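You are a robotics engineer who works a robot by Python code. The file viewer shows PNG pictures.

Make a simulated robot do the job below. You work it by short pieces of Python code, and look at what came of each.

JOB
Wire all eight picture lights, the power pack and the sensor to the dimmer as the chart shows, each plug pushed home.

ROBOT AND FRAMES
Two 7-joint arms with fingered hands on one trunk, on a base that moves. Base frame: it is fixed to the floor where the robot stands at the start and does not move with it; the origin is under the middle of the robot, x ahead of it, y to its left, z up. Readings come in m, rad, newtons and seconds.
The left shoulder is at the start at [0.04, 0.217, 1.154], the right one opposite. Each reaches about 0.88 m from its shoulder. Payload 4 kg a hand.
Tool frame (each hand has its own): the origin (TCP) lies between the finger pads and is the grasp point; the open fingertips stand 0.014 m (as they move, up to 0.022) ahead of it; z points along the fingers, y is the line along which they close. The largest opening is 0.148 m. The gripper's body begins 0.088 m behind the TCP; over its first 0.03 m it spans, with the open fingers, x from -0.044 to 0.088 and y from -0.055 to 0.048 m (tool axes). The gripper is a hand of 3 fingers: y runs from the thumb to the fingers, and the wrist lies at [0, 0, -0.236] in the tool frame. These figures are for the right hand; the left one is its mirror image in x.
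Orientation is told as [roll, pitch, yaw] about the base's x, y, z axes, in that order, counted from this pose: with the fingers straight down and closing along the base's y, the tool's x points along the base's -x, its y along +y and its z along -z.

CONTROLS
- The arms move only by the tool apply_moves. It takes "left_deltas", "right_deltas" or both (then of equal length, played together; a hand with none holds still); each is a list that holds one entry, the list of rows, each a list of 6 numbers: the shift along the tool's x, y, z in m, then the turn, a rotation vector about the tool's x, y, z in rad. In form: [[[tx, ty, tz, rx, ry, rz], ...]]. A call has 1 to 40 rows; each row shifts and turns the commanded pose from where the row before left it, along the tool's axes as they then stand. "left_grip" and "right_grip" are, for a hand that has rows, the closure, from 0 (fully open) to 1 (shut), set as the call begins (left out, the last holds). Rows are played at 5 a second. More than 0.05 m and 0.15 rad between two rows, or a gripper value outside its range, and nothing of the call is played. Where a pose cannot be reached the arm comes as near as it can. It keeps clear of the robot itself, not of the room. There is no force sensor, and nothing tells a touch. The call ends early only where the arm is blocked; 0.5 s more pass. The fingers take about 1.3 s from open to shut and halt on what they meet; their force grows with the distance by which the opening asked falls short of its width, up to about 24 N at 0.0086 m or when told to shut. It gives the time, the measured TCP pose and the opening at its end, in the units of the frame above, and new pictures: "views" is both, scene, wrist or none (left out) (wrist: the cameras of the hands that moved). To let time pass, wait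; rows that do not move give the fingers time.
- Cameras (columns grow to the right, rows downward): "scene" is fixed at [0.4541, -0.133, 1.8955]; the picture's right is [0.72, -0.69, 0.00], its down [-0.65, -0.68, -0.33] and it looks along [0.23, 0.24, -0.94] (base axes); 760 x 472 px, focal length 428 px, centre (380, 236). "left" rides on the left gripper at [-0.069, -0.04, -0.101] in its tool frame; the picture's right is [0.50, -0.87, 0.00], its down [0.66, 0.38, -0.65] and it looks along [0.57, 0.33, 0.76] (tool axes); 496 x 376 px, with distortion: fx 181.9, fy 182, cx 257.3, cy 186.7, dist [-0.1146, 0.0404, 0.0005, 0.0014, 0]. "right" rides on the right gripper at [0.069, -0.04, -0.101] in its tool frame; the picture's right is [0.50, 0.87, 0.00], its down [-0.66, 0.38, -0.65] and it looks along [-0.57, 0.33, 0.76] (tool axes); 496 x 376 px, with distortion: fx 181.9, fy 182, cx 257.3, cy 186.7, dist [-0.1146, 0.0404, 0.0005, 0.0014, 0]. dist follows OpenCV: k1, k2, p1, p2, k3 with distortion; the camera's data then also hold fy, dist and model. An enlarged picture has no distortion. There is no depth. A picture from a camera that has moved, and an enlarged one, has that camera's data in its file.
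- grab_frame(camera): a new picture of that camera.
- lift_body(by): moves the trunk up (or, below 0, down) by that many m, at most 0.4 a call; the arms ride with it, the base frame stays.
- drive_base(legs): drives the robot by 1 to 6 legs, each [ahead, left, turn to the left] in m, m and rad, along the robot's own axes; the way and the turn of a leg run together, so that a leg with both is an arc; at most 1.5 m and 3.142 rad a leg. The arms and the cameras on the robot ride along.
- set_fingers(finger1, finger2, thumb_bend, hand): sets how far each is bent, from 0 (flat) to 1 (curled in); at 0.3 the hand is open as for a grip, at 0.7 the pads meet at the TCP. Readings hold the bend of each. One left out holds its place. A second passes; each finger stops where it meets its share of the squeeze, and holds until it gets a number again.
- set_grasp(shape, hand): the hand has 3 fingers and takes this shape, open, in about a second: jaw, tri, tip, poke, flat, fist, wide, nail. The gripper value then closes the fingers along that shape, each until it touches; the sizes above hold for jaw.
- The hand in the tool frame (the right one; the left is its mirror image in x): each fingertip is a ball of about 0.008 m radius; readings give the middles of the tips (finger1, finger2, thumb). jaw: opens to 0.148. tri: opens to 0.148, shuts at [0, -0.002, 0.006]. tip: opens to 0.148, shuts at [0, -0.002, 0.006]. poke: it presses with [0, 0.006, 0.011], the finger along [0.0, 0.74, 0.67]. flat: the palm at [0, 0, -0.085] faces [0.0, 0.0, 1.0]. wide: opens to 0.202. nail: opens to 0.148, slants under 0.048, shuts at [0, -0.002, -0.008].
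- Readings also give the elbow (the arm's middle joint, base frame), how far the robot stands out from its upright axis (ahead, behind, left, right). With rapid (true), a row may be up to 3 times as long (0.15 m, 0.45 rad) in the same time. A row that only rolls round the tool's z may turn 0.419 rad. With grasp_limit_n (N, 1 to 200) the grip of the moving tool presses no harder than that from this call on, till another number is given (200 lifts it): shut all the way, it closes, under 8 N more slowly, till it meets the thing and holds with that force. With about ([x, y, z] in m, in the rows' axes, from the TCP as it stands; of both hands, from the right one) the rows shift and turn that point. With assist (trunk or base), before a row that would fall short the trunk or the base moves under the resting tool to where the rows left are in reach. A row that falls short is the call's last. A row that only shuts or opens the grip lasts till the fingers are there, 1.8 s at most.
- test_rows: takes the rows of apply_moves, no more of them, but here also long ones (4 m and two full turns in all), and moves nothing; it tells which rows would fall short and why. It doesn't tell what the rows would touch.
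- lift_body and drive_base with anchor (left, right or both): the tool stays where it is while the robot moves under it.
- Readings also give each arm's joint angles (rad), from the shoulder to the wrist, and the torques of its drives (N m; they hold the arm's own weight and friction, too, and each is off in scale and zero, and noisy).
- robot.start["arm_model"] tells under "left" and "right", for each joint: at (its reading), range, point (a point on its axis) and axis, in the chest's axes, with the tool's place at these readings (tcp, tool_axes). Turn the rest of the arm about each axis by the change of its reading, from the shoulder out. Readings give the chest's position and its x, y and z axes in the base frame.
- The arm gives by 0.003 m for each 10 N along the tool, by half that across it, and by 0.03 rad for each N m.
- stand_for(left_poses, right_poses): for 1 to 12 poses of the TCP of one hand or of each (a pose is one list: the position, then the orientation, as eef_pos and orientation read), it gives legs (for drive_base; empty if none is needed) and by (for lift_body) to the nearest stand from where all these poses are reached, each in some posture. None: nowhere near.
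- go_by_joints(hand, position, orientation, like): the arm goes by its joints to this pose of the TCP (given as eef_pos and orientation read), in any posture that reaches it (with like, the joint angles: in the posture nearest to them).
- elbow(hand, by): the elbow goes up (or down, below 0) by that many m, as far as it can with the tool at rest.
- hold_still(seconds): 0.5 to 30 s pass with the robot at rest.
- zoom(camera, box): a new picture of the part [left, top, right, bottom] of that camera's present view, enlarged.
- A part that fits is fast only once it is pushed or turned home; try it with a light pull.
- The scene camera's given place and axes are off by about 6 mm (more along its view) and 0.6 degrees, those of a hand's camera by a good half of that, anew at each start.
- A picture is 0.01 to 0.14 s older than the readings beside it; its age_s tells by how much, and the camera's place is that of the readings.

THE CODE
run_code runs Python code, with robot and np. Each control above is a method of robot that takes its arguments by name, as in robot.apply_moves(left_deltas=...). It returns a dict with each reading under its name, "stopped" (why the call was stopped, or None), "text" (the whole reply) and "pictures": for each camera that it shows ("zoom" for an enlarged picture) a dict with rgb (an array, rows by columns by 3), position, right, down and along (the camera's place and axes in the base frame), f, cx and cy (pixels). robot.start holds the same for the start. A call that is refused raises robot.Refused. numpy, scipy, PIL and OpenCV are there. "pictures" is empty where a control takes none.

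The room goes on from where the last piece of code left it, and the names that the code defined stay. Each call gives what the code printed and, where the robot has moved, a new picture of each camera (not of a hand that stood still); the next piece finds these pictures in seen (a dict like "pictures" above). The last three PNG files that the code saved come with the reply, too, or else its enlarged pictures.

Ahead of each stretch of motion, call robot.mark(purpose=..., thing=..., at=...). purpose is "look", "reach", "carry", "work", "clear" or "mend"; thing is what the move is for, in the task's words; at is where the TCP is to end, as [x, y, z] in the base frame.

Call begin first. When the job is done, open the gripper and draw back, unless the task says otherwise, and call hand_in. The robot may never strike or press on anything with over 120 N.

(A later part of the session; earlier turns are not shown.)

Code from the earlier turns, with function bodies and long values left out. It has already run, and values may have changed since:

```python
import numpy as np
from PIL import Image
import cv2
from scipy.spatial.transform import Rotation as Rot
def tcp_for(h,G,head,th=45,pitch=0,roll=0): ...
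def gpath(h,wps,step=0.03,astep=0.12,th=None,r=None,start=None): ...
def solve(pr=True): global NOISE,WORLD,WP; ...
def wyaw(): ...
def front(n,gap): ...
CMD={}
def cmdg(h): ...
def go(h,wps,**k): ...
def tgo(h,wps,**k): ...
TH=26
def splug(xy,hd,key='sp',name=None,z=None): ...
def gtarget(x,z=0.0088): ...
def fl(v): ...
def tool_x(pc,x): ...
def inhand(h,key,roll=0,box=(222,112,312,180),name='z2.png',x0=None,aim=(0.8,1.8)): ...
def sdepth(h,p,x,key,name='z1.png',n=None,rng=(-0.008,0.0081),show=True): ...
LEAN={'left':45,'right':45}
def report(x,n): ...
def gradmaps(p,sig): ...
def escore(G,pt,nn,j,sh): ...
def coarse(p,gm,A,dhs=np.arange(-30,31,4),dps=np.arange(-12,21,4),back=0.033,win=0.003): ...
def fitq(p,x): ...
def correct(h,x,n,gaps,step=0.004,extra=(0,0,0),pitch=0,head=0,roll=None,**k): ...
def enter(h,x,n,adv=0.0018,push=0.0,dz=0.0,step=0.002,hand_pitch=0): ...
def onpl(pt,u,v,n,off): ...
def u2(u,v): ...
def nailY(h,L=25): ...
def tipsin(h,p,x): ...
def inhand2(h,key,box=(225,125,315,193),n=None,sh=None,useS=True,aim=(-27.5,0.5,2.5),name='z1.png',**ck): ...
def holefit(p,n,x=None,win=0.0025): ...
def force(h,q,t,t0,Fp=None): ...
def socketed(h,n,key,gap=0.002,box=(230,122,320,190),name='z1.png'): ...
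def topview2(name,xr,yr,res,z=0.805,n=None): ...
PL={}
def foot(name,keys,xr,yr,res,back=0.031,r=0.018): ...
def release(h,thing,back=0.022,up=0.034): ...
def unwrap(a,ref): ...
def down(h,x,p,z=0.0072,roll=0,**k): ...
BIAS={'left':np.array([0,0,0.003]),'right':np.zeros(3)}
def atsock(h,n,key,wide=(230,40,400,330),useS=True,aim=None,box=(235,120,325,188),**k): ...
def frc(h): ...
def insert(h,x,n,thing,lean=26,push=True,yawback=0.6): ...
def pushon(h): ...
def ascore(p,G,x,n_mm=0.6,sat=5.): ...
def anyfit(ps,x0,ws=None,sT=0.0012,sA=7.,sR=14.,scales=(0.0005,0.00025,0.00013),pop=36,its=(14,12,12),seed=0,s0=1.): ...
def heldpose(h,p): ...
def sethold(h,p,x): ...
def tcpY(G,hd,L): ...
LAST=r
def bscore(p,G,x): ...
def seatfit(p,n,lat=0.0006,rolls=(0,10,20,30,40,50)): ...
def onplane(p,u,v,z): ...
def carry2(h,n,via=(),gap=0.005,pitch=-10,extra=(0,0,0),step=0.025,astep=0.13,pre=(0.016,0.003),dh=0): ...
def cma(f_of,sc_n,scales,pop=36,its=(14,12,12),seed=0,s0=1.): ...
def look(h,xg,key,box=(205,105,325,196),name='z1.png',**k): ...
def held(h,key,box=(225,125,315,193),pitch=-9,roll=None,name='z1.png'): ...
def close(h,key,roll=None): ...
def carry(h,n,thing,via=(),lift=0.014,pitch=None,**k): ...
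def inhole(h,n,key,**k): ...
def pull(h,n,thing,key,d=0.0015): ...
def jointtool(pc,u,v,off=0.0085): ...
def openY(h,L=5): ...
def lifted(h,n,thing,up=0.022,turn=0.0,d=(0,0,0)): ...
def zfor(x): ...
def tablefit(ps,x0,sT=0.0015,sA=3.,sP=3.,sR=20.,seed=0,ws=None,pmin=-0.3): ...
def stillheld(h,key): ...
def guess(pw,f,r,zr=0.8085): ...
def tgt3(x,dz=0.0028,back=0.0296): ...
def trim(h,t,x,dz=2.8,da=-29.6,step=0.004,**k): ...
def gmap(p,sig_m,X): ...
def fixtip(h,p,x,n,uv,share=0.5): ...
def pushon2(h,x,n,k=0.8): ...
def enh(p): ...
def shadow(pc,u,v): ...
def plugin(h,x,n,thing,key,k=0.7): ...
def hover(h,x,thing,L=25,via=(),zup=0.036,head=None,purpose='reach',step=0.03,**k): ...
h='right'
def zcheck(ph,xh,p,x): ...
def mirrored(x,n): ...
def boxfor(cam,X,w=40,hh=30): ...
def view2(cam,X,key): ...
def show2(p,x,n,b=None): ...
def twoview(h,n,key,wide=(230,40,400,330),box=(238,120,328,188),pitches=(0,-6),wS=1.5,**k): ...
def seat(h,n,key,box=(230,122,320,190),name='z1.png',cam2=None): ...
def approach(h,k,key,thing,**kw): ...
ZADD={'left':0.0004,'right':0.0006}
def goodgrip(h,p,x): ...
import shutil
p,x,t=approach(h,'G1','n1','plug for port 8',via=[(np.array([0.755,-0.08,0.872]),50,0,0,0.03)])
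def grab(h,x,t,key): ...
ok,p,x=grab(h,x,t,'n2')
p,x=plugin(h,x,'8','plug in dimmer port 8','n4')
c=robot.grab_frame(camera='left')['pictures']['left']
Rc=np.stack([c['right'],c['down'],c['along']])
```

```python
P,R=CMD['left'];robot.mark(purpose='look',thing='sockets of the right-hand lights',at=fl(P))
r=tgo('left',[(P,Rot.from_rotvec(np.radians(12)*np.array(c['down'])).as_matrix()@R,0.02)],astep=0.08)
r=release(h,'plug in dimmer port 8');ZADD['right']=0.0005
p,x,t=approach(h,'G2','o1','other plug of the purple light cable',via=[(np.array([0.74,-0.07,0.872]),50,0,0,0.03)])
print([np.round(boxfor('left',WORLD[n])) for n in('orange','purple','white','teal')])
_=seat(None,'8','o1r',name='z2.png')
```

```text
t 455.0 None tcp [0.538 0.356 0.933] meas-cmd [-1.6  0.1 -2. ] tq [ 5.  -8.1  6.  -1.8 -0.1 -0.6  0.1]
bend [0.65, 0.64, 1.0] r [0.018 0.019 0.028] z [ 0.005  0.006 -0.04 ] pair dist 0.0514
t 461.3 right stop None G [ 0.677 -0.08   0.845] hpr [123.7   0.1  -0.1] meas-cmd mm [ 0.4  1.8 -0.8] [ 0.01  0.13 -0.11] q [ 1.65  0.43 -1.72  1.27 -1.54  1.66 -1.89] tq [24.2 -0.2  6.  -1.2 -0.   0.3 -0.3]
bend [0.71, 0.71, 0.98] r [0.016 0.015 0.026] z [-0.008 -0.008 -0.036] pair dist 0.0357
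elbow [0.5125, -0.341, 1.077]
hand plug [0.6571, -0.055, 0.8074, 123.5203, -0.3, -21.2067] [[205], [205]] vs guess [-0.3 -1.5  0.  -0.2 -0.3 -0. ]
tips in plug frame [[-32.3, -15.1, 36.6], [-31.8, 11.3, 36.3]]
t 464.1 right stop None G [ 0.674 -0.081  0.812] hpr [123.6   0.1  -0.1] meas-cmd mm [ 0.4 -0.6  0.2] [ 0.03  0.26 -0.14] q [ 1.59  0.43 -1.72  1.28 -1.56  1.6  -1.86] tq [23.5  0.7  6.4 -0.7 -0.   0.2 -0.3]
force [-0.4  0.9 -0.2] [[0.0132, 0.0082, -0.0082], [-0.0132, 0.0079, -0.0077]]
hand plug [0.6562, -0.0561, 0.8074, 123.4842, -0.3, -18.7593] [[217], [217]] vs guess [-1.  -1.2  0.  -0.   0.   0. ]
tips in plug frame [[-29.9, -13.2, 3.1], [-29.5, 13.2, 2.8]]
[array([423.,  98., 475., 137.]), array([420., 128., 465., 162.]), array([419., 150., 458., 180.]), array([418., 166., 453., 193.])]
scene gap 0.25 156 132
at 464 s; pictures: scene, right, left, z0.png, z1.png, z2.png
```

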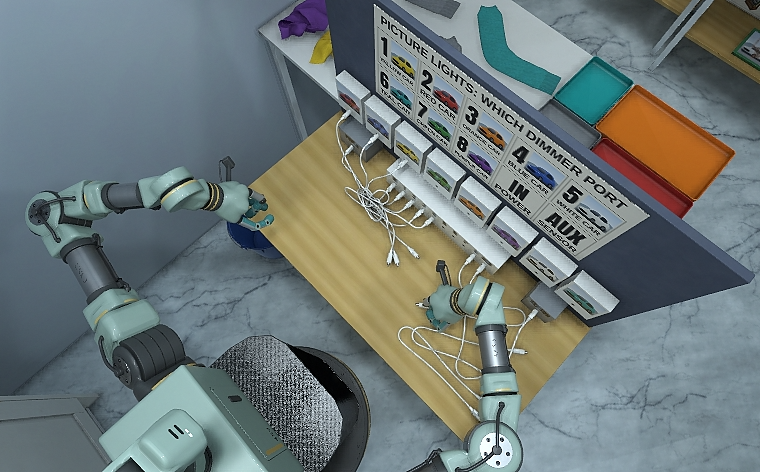

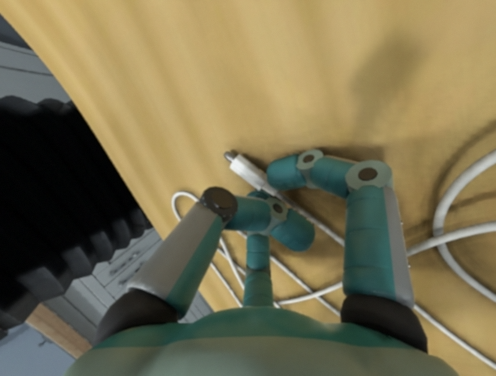

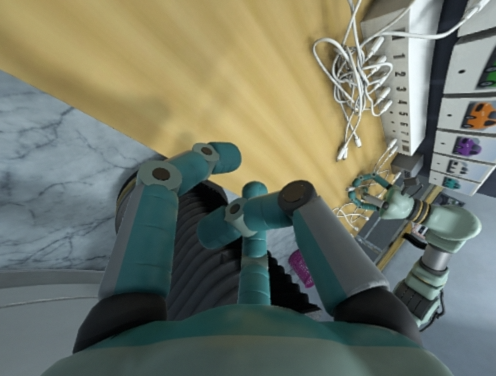

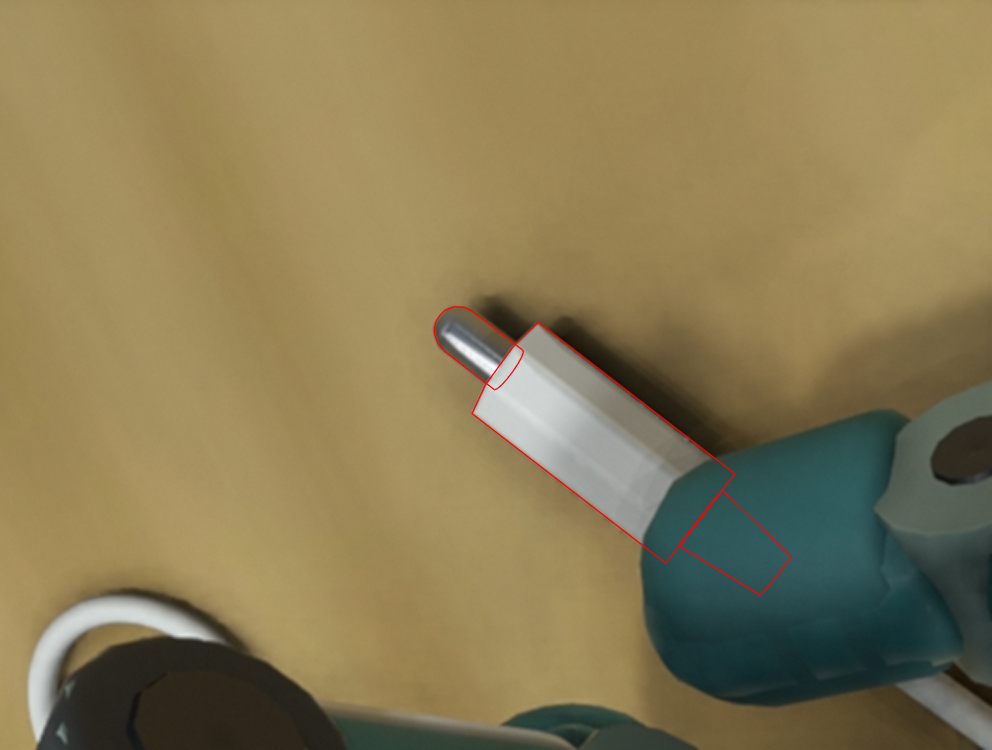

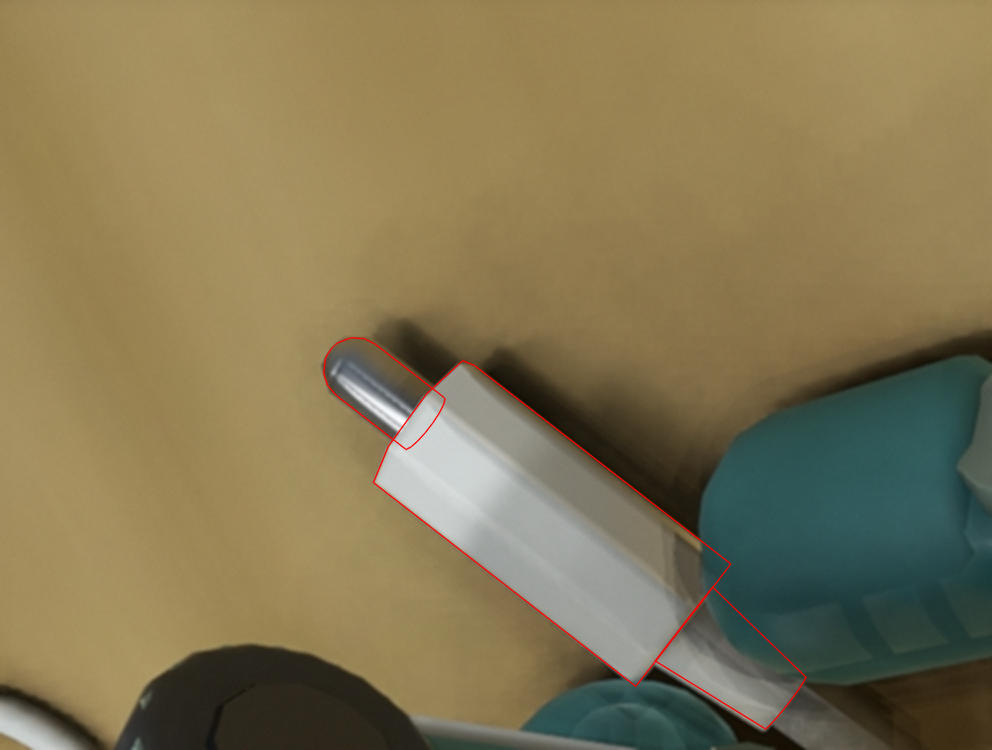

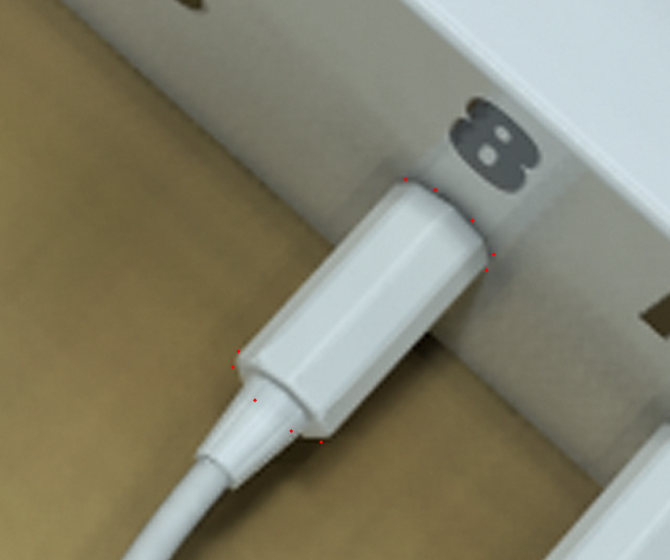

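```python
import inspect
print(h,x,t)
ok,p,x=grab(h,x,t,'o2');print(ok,x)
s=robot.grab_frame(camera='scene')
from PIL import Image
Image.fromarray(s['pictures']['scene']['rgb']).resize((1520,944),Image.LANCZOS).save('sc.png')
```

```text
right [  0.656  -0.056   0.807 123.484  -0.3   -18.759] [[-29.925 -13.166   3.144]
 [-29.513  13.235   2.813]]
bend [0.75, 0.75, 1.0] r [0.009 0.009 0.029] z [-0.011 -0.011 -0.039] pair dist 0.0405
[[0.0086, 0.0011, -0.0108], [-0.009, 0.0021, -0.0112]] tip distance 17.6
score [[237], [242]] slide -1.3 in hand: yaw,pitch [-0.8 -9.7] tips [[-32.1, -10.1, 5.4], [-33.4, 7.5, 5.6]]
good grip True
True [  0.651  -0.05    0.816 122.79   -9.554 -22.834]
at 465 s; pictures: scene, z0.png, sc.png
```

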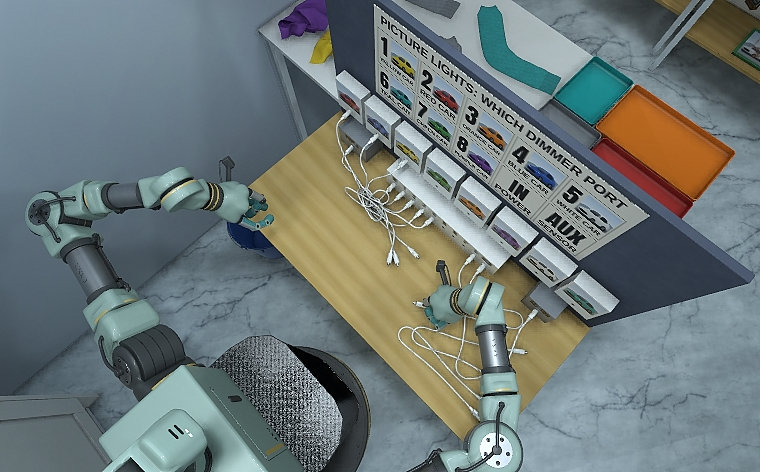

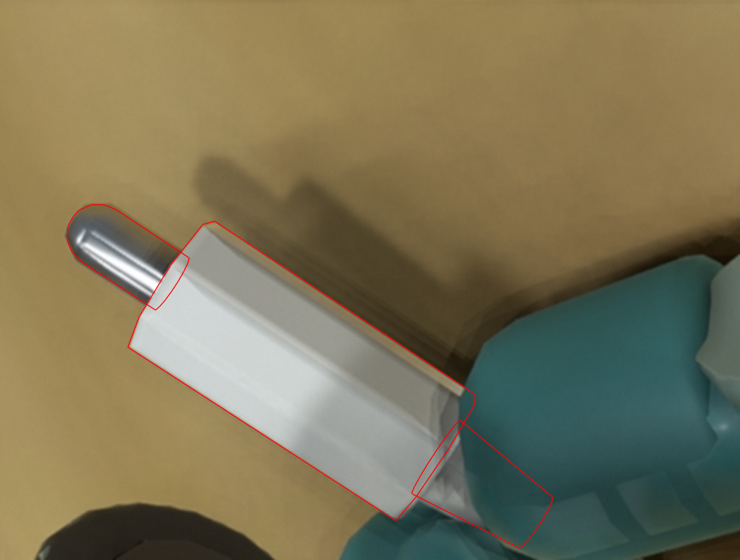

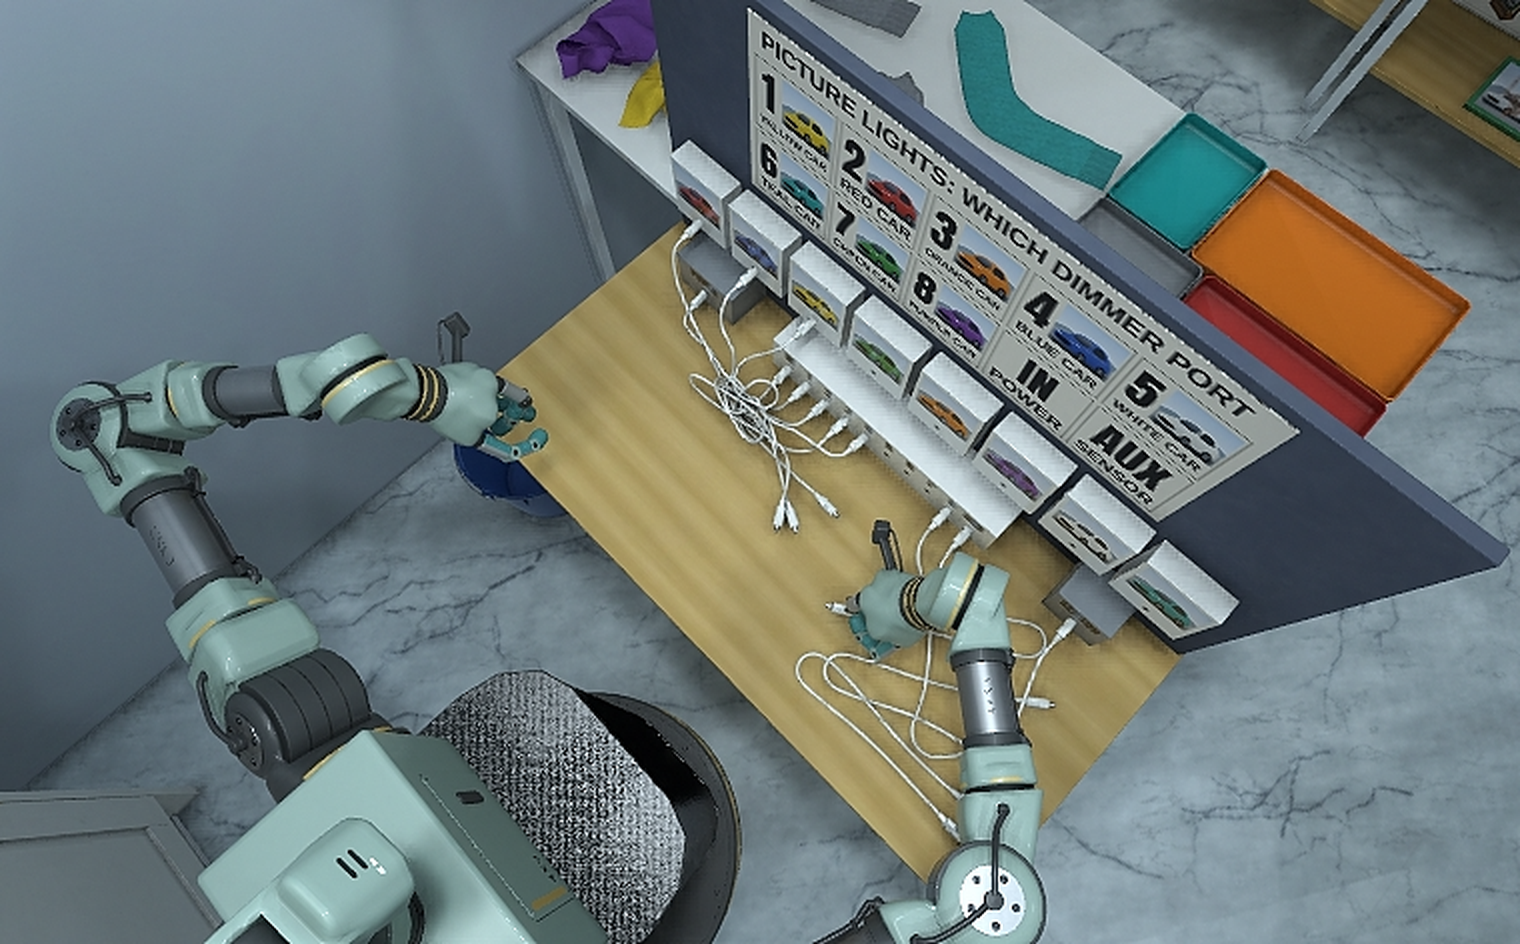

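```python
print(cmdg(h)); print({k:np.round(v,4).tolist() for k,v in WORLD.items()}); print(BIAS, wyaw(), TH, LEAN)
```

```text
(array([ 0.652, -0.05 ,  0.816]), array([122.731,  -9.872,   0.029]))
{'IN': [0.8441, 0.2225, 0.8293], '1': [0.8445, 0.1866, 0.8293], '2': [0.8449, 0.1508, 0.8293], '3': [0.8453, 0.115, 0.8293], '4': [0.8457, 0.0792, 0.8293], '5': [0.8462, 0.0433, 0.8293], '6': [0.8466, 0.0075, 0.8293], '7': [0.847, -0.0283, 0.8293], '8': [0.8474, -0.0642, 0.8293], 'AUX': [0.8478, -0.1, 0.8293], 'red': [0.8776, 0.4271, 0.9209], 'blue': [0.8788, 0.3226, 0.9209], 'yellow': [0.88, 0.2182, 0.9209], 'green': [0.8812, 0.1138, 0.9209], 'orange': [0.8824, 0.0093, 0.9209], 'purple': [0.8836, -0.0951, 0.9209], 'white': [0.8848, -0.1996, 0.9209], 'teal': [0.886, -0.304, 0.9209], 'POWER': [0.8426, 0.39, 0.8287], 'SENSOR': [0.8498, -0.267, 0.8293], 'pcorner': [0.8432, 0.3348, 0.8014], 'wcorner': [0.9123, 0.3356, 0.8014], 'C1pin': [0.796, 0.2801, 0.8074], 'C2pin': [0.7983, 0.2491, 0.8074]}
{'left': array([ 0.   ,  0.   , -0.001]), 'right': array([-0.001, -0.002, -0.001])} 0.6617589493489968 26 {'left': 25, 'right': 25}
at 465 s; pictures: none, as the robot has not moved
```

```python
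thing='plug of the port-8 cable (to the purple car light)'
r=carry(h,'purple',thing,via=[((0.71,-0.06,0.87),78),((0.805,-0.088,0.915),20)],gap=0.006,pitch=min(cmdg(h)[1][1]+2,0),pre=(0.012,0.003))
frc(h)
p,x=twoview(h,'purple','o3')
```

```text
t 470.1 right stop None G [ 0.868 -0.097  0.919] hpr [ 0.7 -8.1 -0.1] meas-cmd mm [0.4 0.3 0.3] [ 0.02 -0.19 -0.14] q [ 1.78  0.25 -1.75  1.04 -2.06  1.51  0.36] tq [25.1  1.9  5.7 -1.8 -0.6 -0.3 -0.2]
[[0.0086, 0.0011, -0.0108], [-0.0076, 0.0025, -0.0106]] tip distance 16.3 elbow [0.5237, -0.2765, 1.123]
force [ 3.3 -1.   0.6]
locate [-0.1  0.2  0.1] hole [ 0.  -0.3 -0.2] 628 left hole [ 0.8 -0.1  0.1] 187
 mono [190] -11.5 slide 2.0 both [157, 206] 464 mid [-33.7  -2.5   5.9] tip-socket [-6.4 -0.3  0.2] F-socket [-15.6  -0.4  -1.4] head,pitch 0.9 -9.8
 mono [191] -11.5 slide 1.6 both [158, 206] 465 mid [-33.7  -2.5   5.9] tip-socket [-6.5 -0.3  0.1] F-socket [-15.7  -0.4  -1.4] head,pitch 0.9 -9.6
in hand: yaw,pitch [  0.  -11.3] tips [[-33.0, -10.6, 6.1], [-34.4, 5.6, 5.6]]
tip-socket [-6.5 -0.3  0.1] F-socket [-15.7  -0.4  -1.4] head,pitch 0.9 -9.6
at 470 s; pictures: scene, right, z1.png
```

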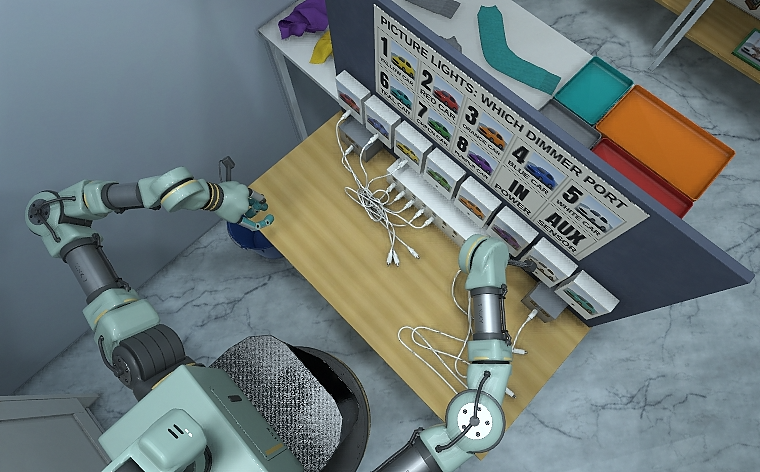

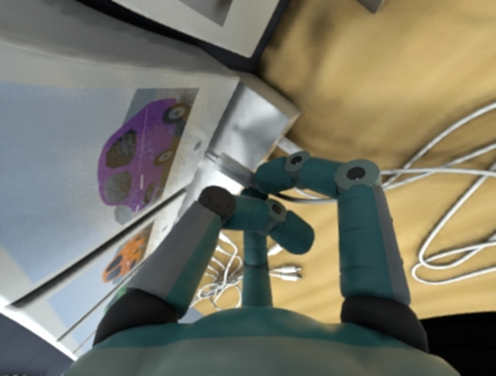

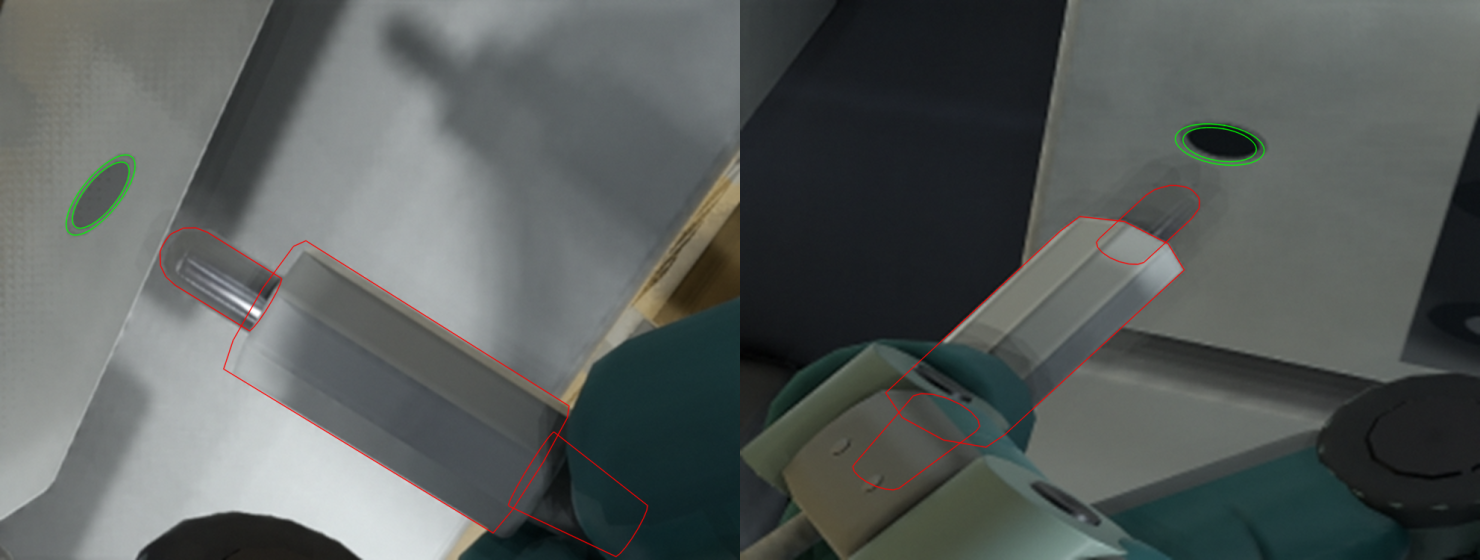

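```python
p,x=plugin(h,x,'purple',thing,'o4')
```

```text
lean now 23.3 hand heading 0.9
t 472.3 None tcp [ 0.852 -0.097  0.916] meas-cmd [ 0.1  1.2 -1.6] tq [27.9  1.3  5.9 -3.2 -1.3 -1.1 -0.3]
[[0.0097, 0.0042, -0.0106], [-0.0081, 0.004, -0.0113]]
force [ 3.5 -0.   2.7]
locate [0. 0. 0.] hole [-0.5 -0.1 -0.1] 230 left hole [ 0.1 -0.1  0.1] 404
 mono [175] 2.1 slide -3.2 both [155, 199] 452 mid [-33.9  -2.2   5.5] tip-socket [ 2.5 -0.   0.1] F-socket [-6.8 -0.1 -0.2] head,pitch 0.3 -2.3
in hand: yaw,pitch [ 0.2 -1.9] tips [[-33.9, -11.2, 5.2], [-33.9, 6.7, 5.8]]
tip-socket [ 2.5 -0.   0.1] F-socket [-6.8 -0.1 -0.2] head,pitch 0.3 -2.3
on the axis by a slide of 0.1 tip [2.6 0.  0. ]
tail error [-0.   0.2  1.5]
t 474.1 None tcp [ 0.863 -0.097  0.92 ] meas-cmd [-4.9  0.8 -2.3] tq [29.7  1.9  6.  -5.3 -2.6 -3.7 -0.2]
[[0.01, 0.0092, -0.0094], [-0.008, 0.0089, -0.0096]]
force [17.1  1.9  2.6]
hand gap -0.25 131 108  left gap -1.5 133 113
at 474 s; pictures: scene, right, z0.png, z1.png
```

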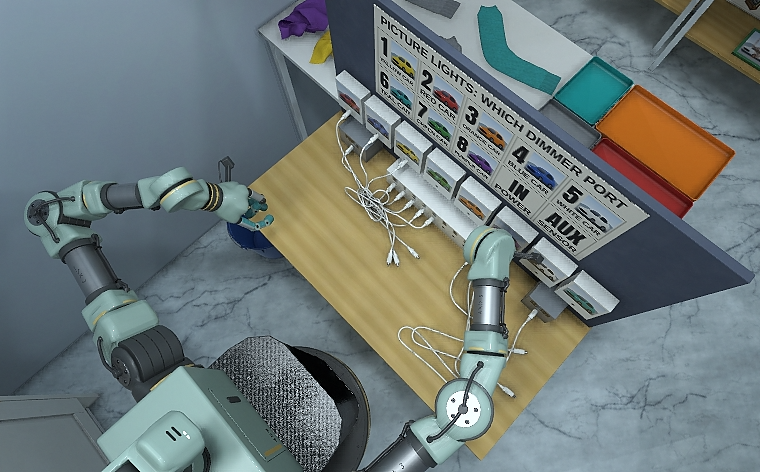

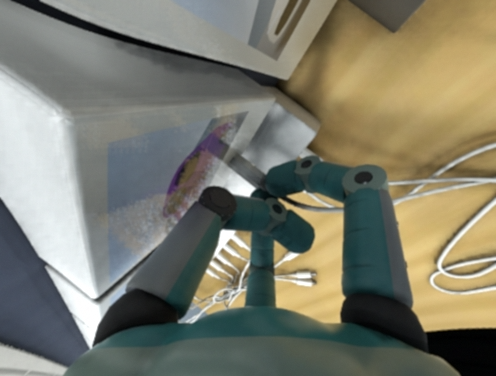

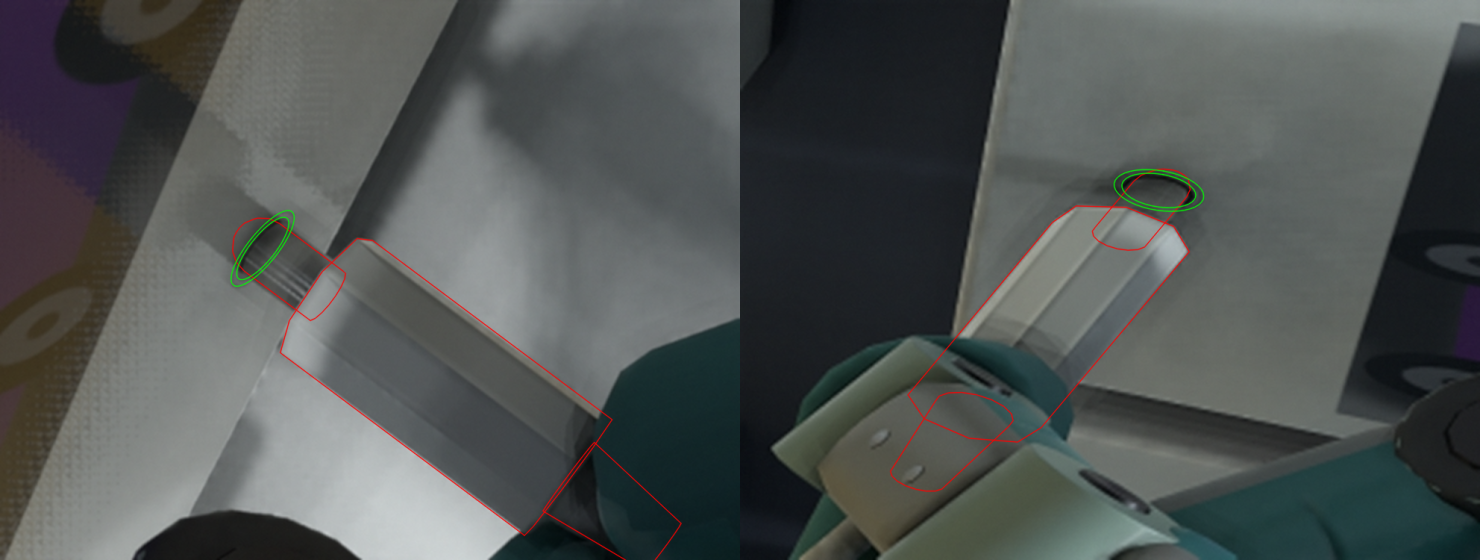

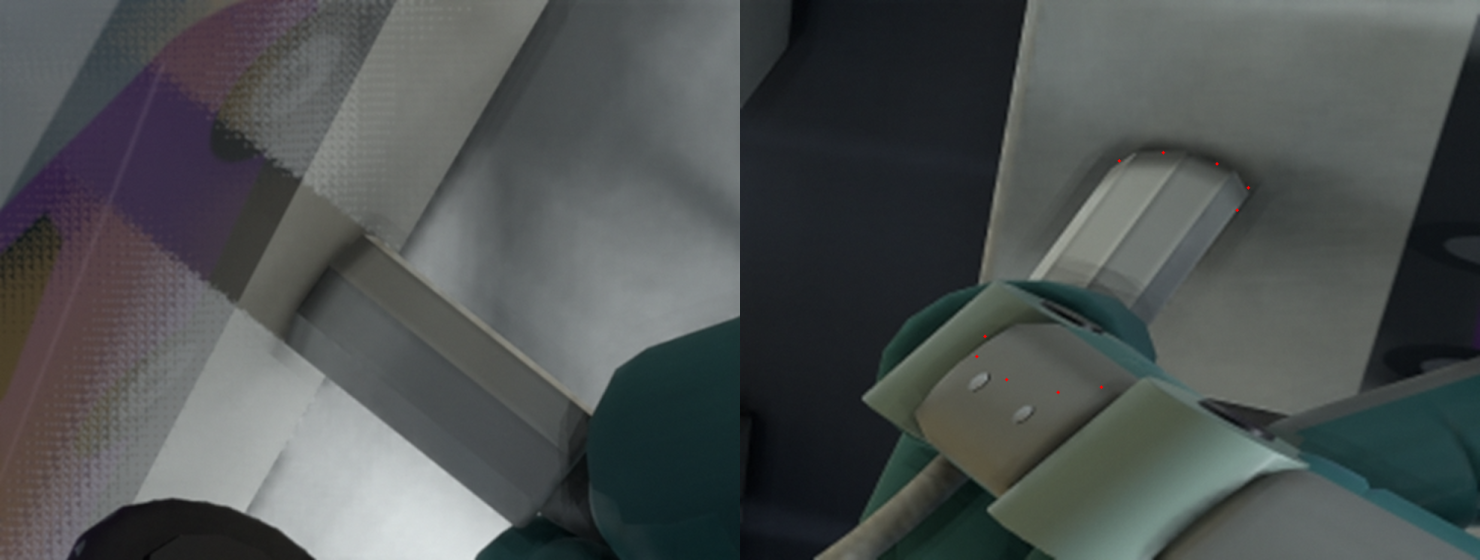

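```python
im=pull(h,'purple',thing,'o5')
topview2('top.png',(0.54,0.88),(-0.42,0.02),0.0004)
```

```text
t 475.2 None tcp [ 0.857 -0.097  0.917] meas-cmd [ 4.2  1.2 -1.7] tq [26.2  1.8  5.7 -0.8 -0.2  0.7 -0.2]
force [-6.4 -1.4  2.6]
hand gap -0.5 125 100  left gap -2.0 65 53
at 475 s; pictures: scene, right, z1.png, top.png
```

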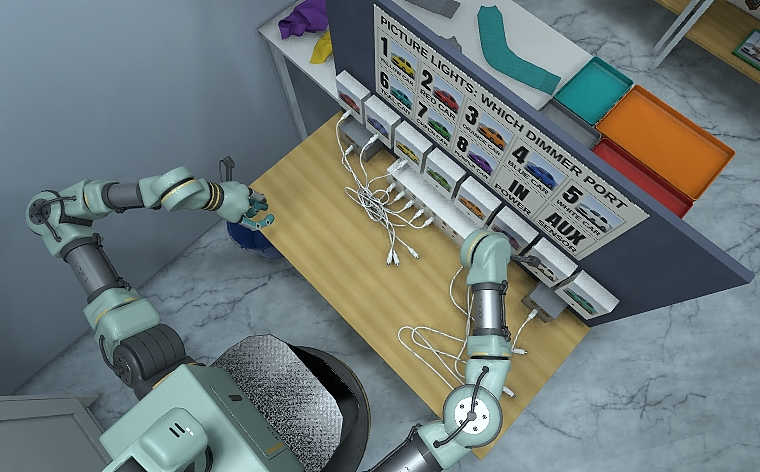

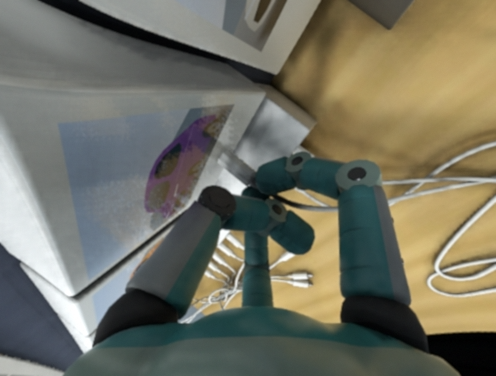

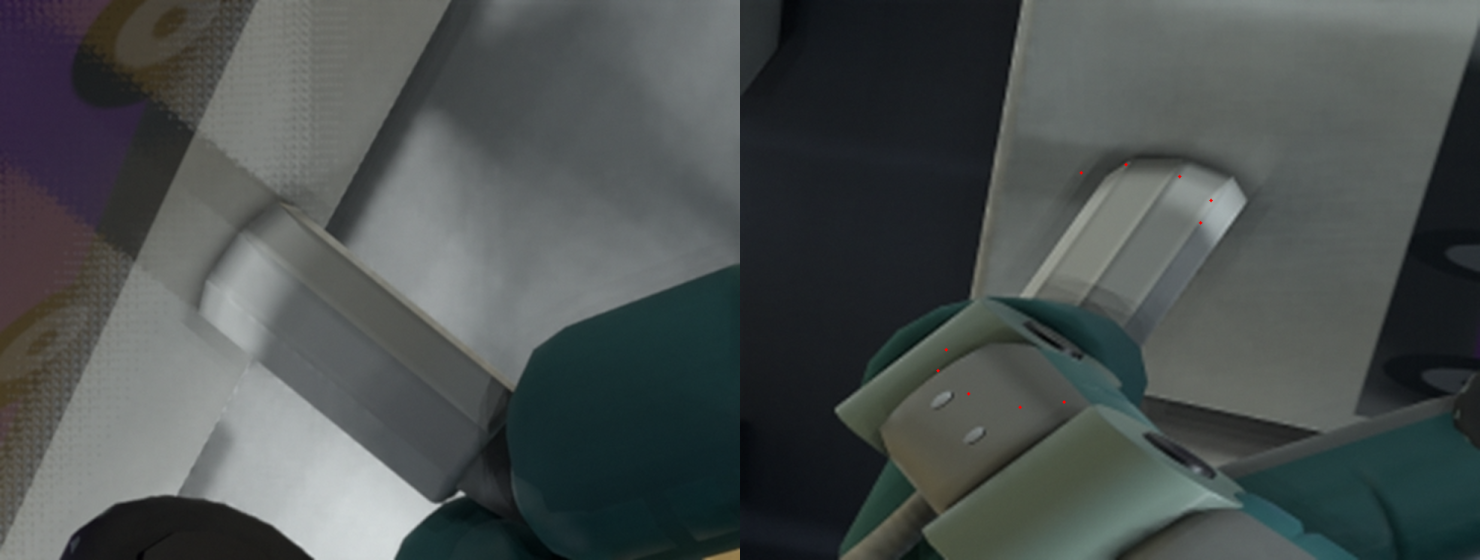

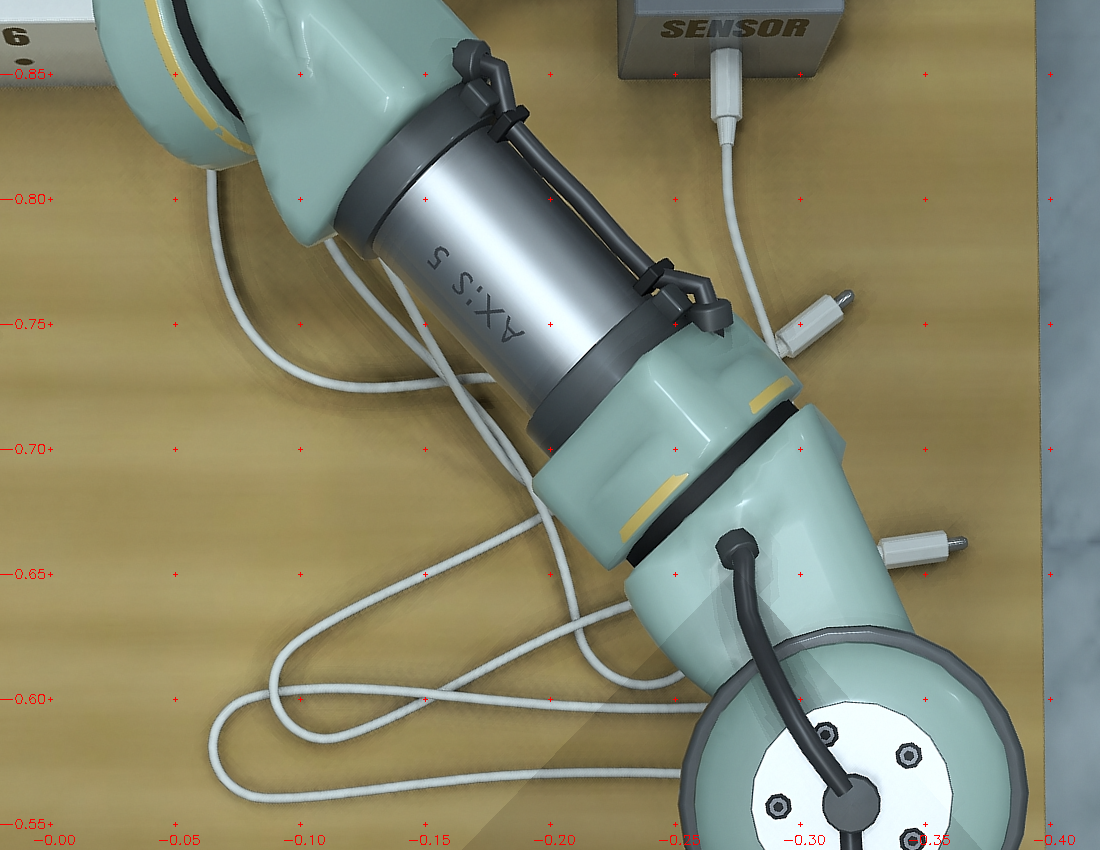

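```python
print([k for k in LAST if 'chest' in k])
nailY(h,25)
G0,e0=cmdg(h);print(G0,e0)
def tryrows(h,wps,**k):
    rows=gpath(h,wps,start=cmdg(h),**k)
    if len(rows)>40:print('rows',len(rows))
    return robot.test_rows(**{h+'_deltas':[rows[:40]]})['text']
xj=PL['J2'];Gj=gtarget(xj,0.0083)
w=[(G0+[-0.022,0,0.034],*e0,0.05),(np.array([0.76,-0.17,0.95]),-25,0,0,0.05),(np.array([0.63,-0.29,0.90]),-70,0,0,0.05),(Gj+[0,0,0.036],xj[3],0,0,0.05),(Gj,xj[3],0,0,0.05),(Gj+[0,0,0.014],xj[3],-8,0,0.05),(np.array([0.64,-0.26,0.86]),-60,-8,0,0.05),(np.array([0.715,-0.11,0.885]),-15,-8,0,0.05),(np.array([0.78,0.025,0.855]),5,-8,0,0.05),(front('5',0.006),0,-8,0,0.05)]
print(tryrows(h,w,astep=0.14))
```

```text
['chest position', 'chest axes']
[ 0.842 -0.098  0.924] [ 0.604 -0.808  0.03 ]
every row is in reach
right fingertips at the last pose, as now bent (base frame): [[0.836, 0.035, 0.832], [0.835, 0.052, 0.832], [0.798, 0.044, 0.844]]
at 475 s; pictures: scene
```

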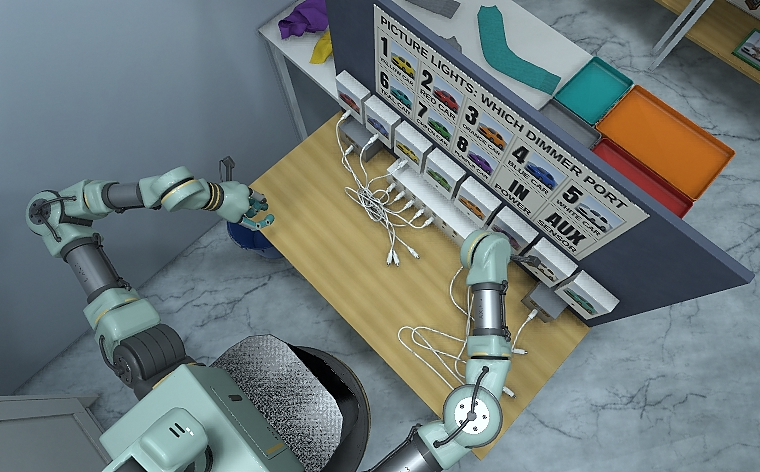

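```python
release(h,thing)
thing='plug of the white-light cable (to dimmer port 5)'
p,x,t=approach(h,'J2','p1',thing,via=[(np.array([0.76,-0.17,0.955]),-25,0,0,0.03),(np.array([0.63,-0.29,0.90]),-70,0,0,0.035)],L=25)
```

```text
bend [0.65, 0.65, 1.0] r [0.017 0.017 0.028] z [ 0.005  0.006 -0.039] pair dist 0.0507
t 480.8 right stop None G [ 0.569 -0.305  0.846] hpr [-91.9  -0.1   0.2] meas-cmd mm [0.3 0.9 0.7] [ 0.15 -0.1   0.17] q [ 1.83  0.8  -1.92  2.03 -2.4   2.19  2.03] tq [17.8 -1.5  6.1 -1.1 -0.4  0.3 -0.2]
bend [0.71, 0.71, 1.0] r [0.015 0.016 0.028] z [-0.008 -0.008 -0.04 ] pair dist 0.0395
elbow [0.4416, -0.4547, 1.1166]
hand plug [0.5667, -0.3419, 0.8074, -92.668, -0.3, -19.3346] [[202], [202]] vs guess [-1.1 -1.8  0.  -0.6 -0.3 -0. ]
tips in plug frame [[-36.2, -12.9, 38.4], [-36.9, 13.7, 37.9]]
t 483.9 right stop None G [ 0.57  -0.31   0.814] hpr [-92.6   0.2   0.5] meas-cmd mm [1.5 2.4 3.1] [0.17 0.08 0.58] q [ 1.75  0.81 -1.92  2.02 -2.44  2.14  2.07] tq [15.  -0.   3.9 -1.1 -0.2  0.6 -0.1]
force [-1.3 -3.2 -6.4] [[0.0132, 0.0079, -0.0081], [-0.0118, 0.0062, -0.0103]]
hand plug [0.5668, -0.3422, 0.8074, -92.5753, -0.3, -16.3842] [[206], [206]] vs guess [ 0.1 -0.3  0.   0.1  0.   0. ]
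tips in plug frame [[-31.6, -12.0, 5.6], [-31.0, 13.0, 8.5]]
at 484 s; pictures: scene, right, z0.png, z1.png
```

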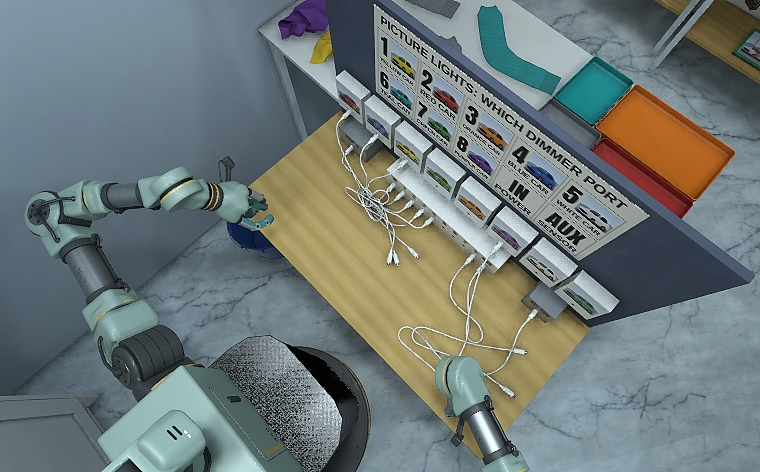

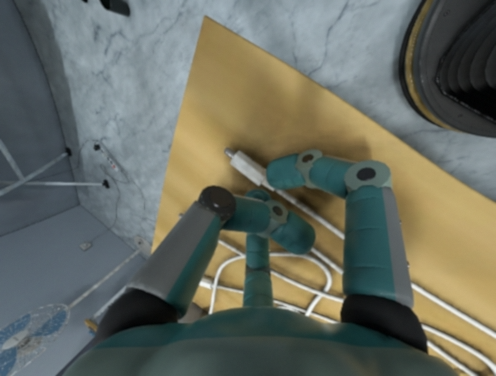

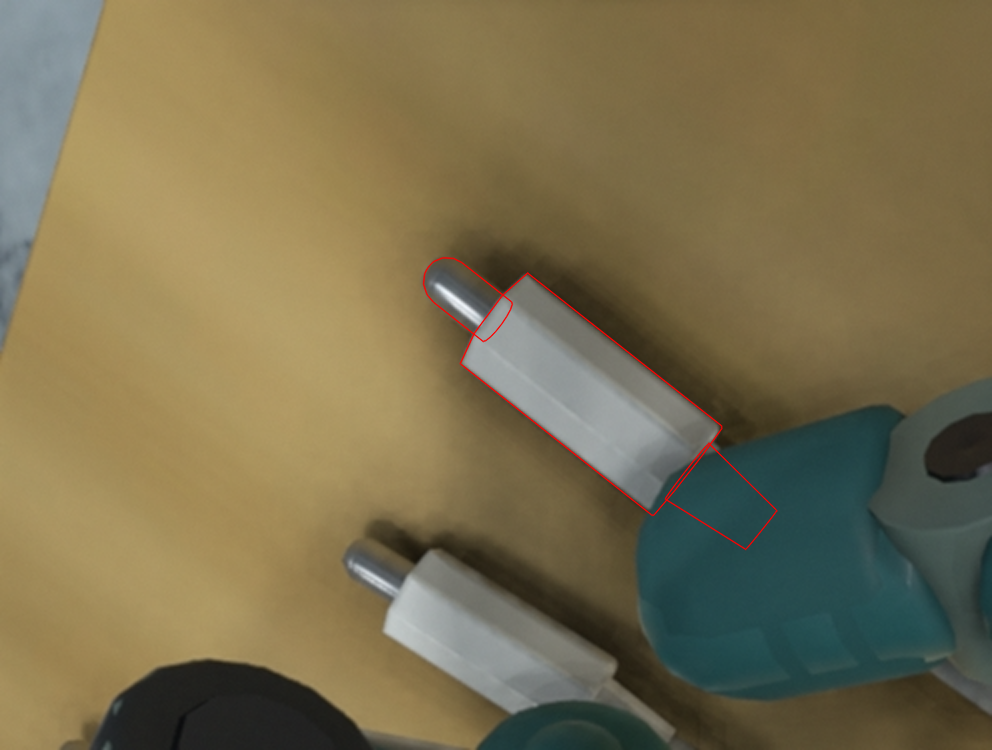

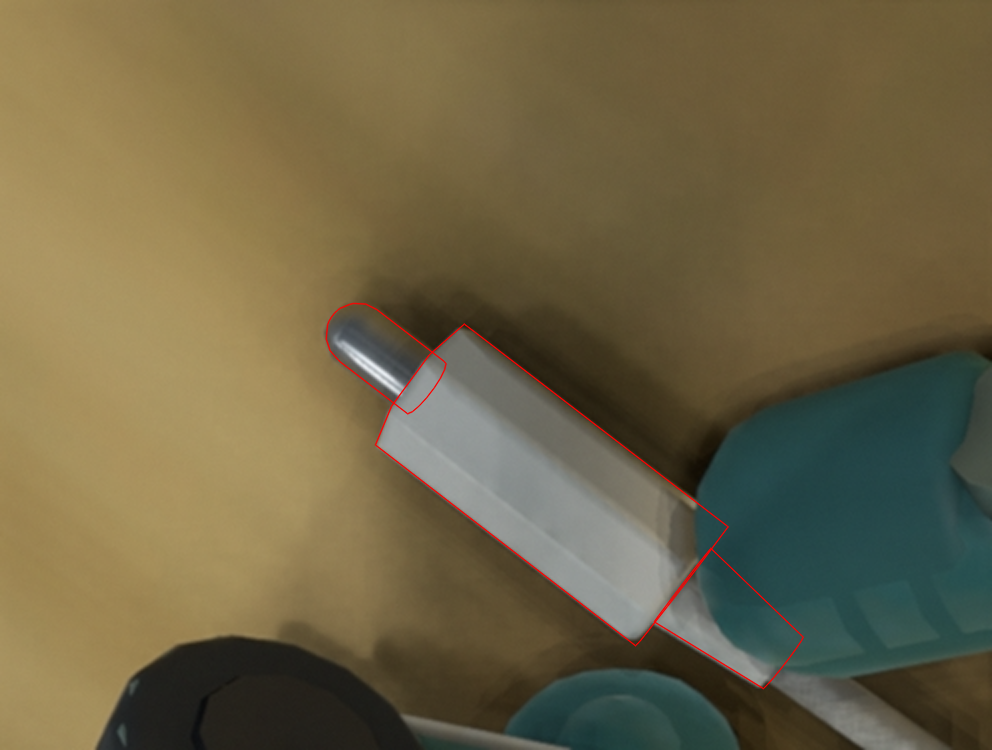

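```python
a=robot.zoom(camera='right',box=[195,130,365,260])['pictures']['zoom']['rgb']
b=view2('left',np.array([0.59,-0.305,0.81]),'p1l')
Image.fromarray(a).save('z0.png');Image.fromarray(b['rgb']).save('z1.png')
```

```text
at 484 s; pictures: z0.png, z1.png
```

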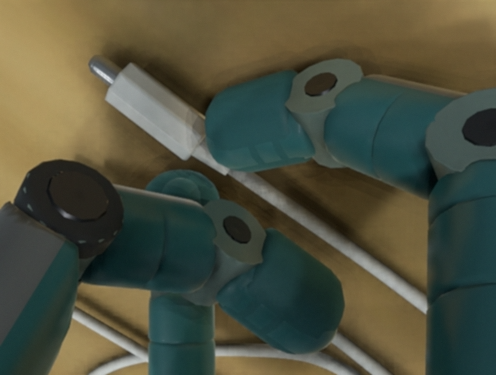

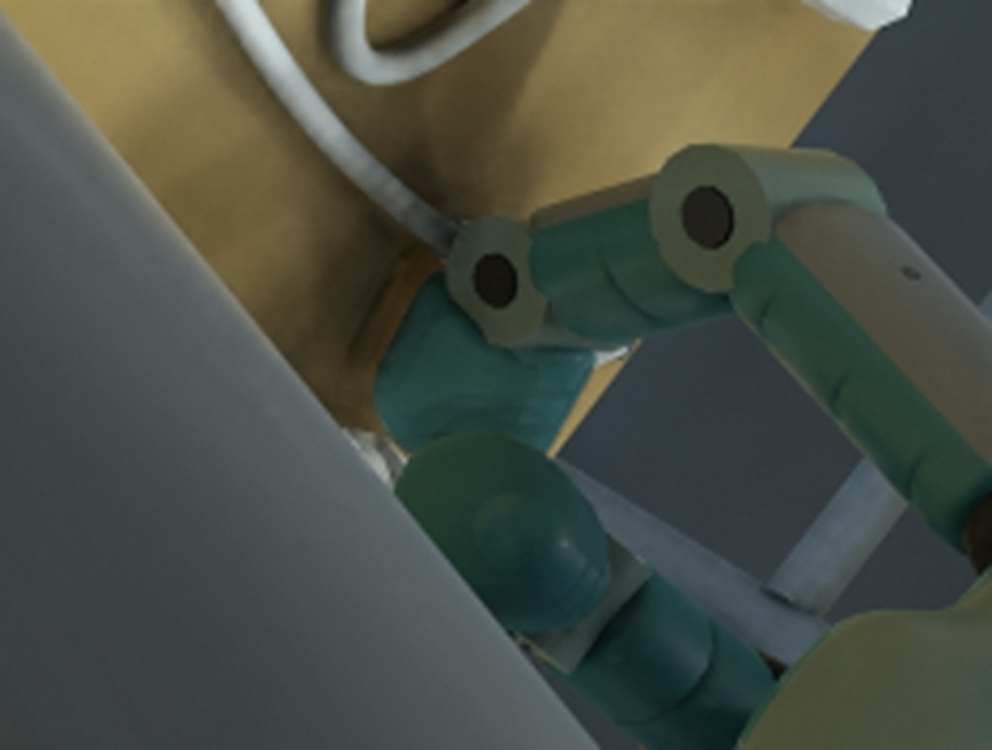

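```python
PL['J2']=x.copy()
xg=PL['J1'].copy();xg[:2]+=[-0.001,-0.002]
G,e=cmdg(h);G1=gtarget(xg,0.0083)
robot.mark(purpose='mend',thing=thing,at=fl(tcp_for(h,G1,xg[3],TH)[0]))
r=go(h,[(G+[0,0.002,0.018],*e,0.009),(G1+[0,0.004,0.026],xg[3],0,0,0.016)])
p,x=look(h,xg,'p2a',name='z0.png',sT=0.003);t=tipsin(h,p,x)
```

```text
t 485.6 right stop None G [ 0.603 -0.302  0.837] hpr [-90.6  -0.5   0.1] meas-cmd mm [ 0.  -0.4  1.3] [ 0.08 -0.5   0.11] q [ 1.8   0.74 -1.93  1.89 -2.41  2.15  1.96] tq [20.1 -0.   6.2 -0.7 -0.6  0.2 -0.2]
hand plug [0.6018, -0.3364, 0.8074, -86.9808, -0.3, -19.6212] [[196], [196]] vs guess [-0.8 -0.9  0.   3.7 -0.3  0. ]
tips in plug frame [[-35.7, -10.3, 28.6], [-33.9, 15.5, 28.9]]
at 486 s; pictures: scene, right, z0.png
```

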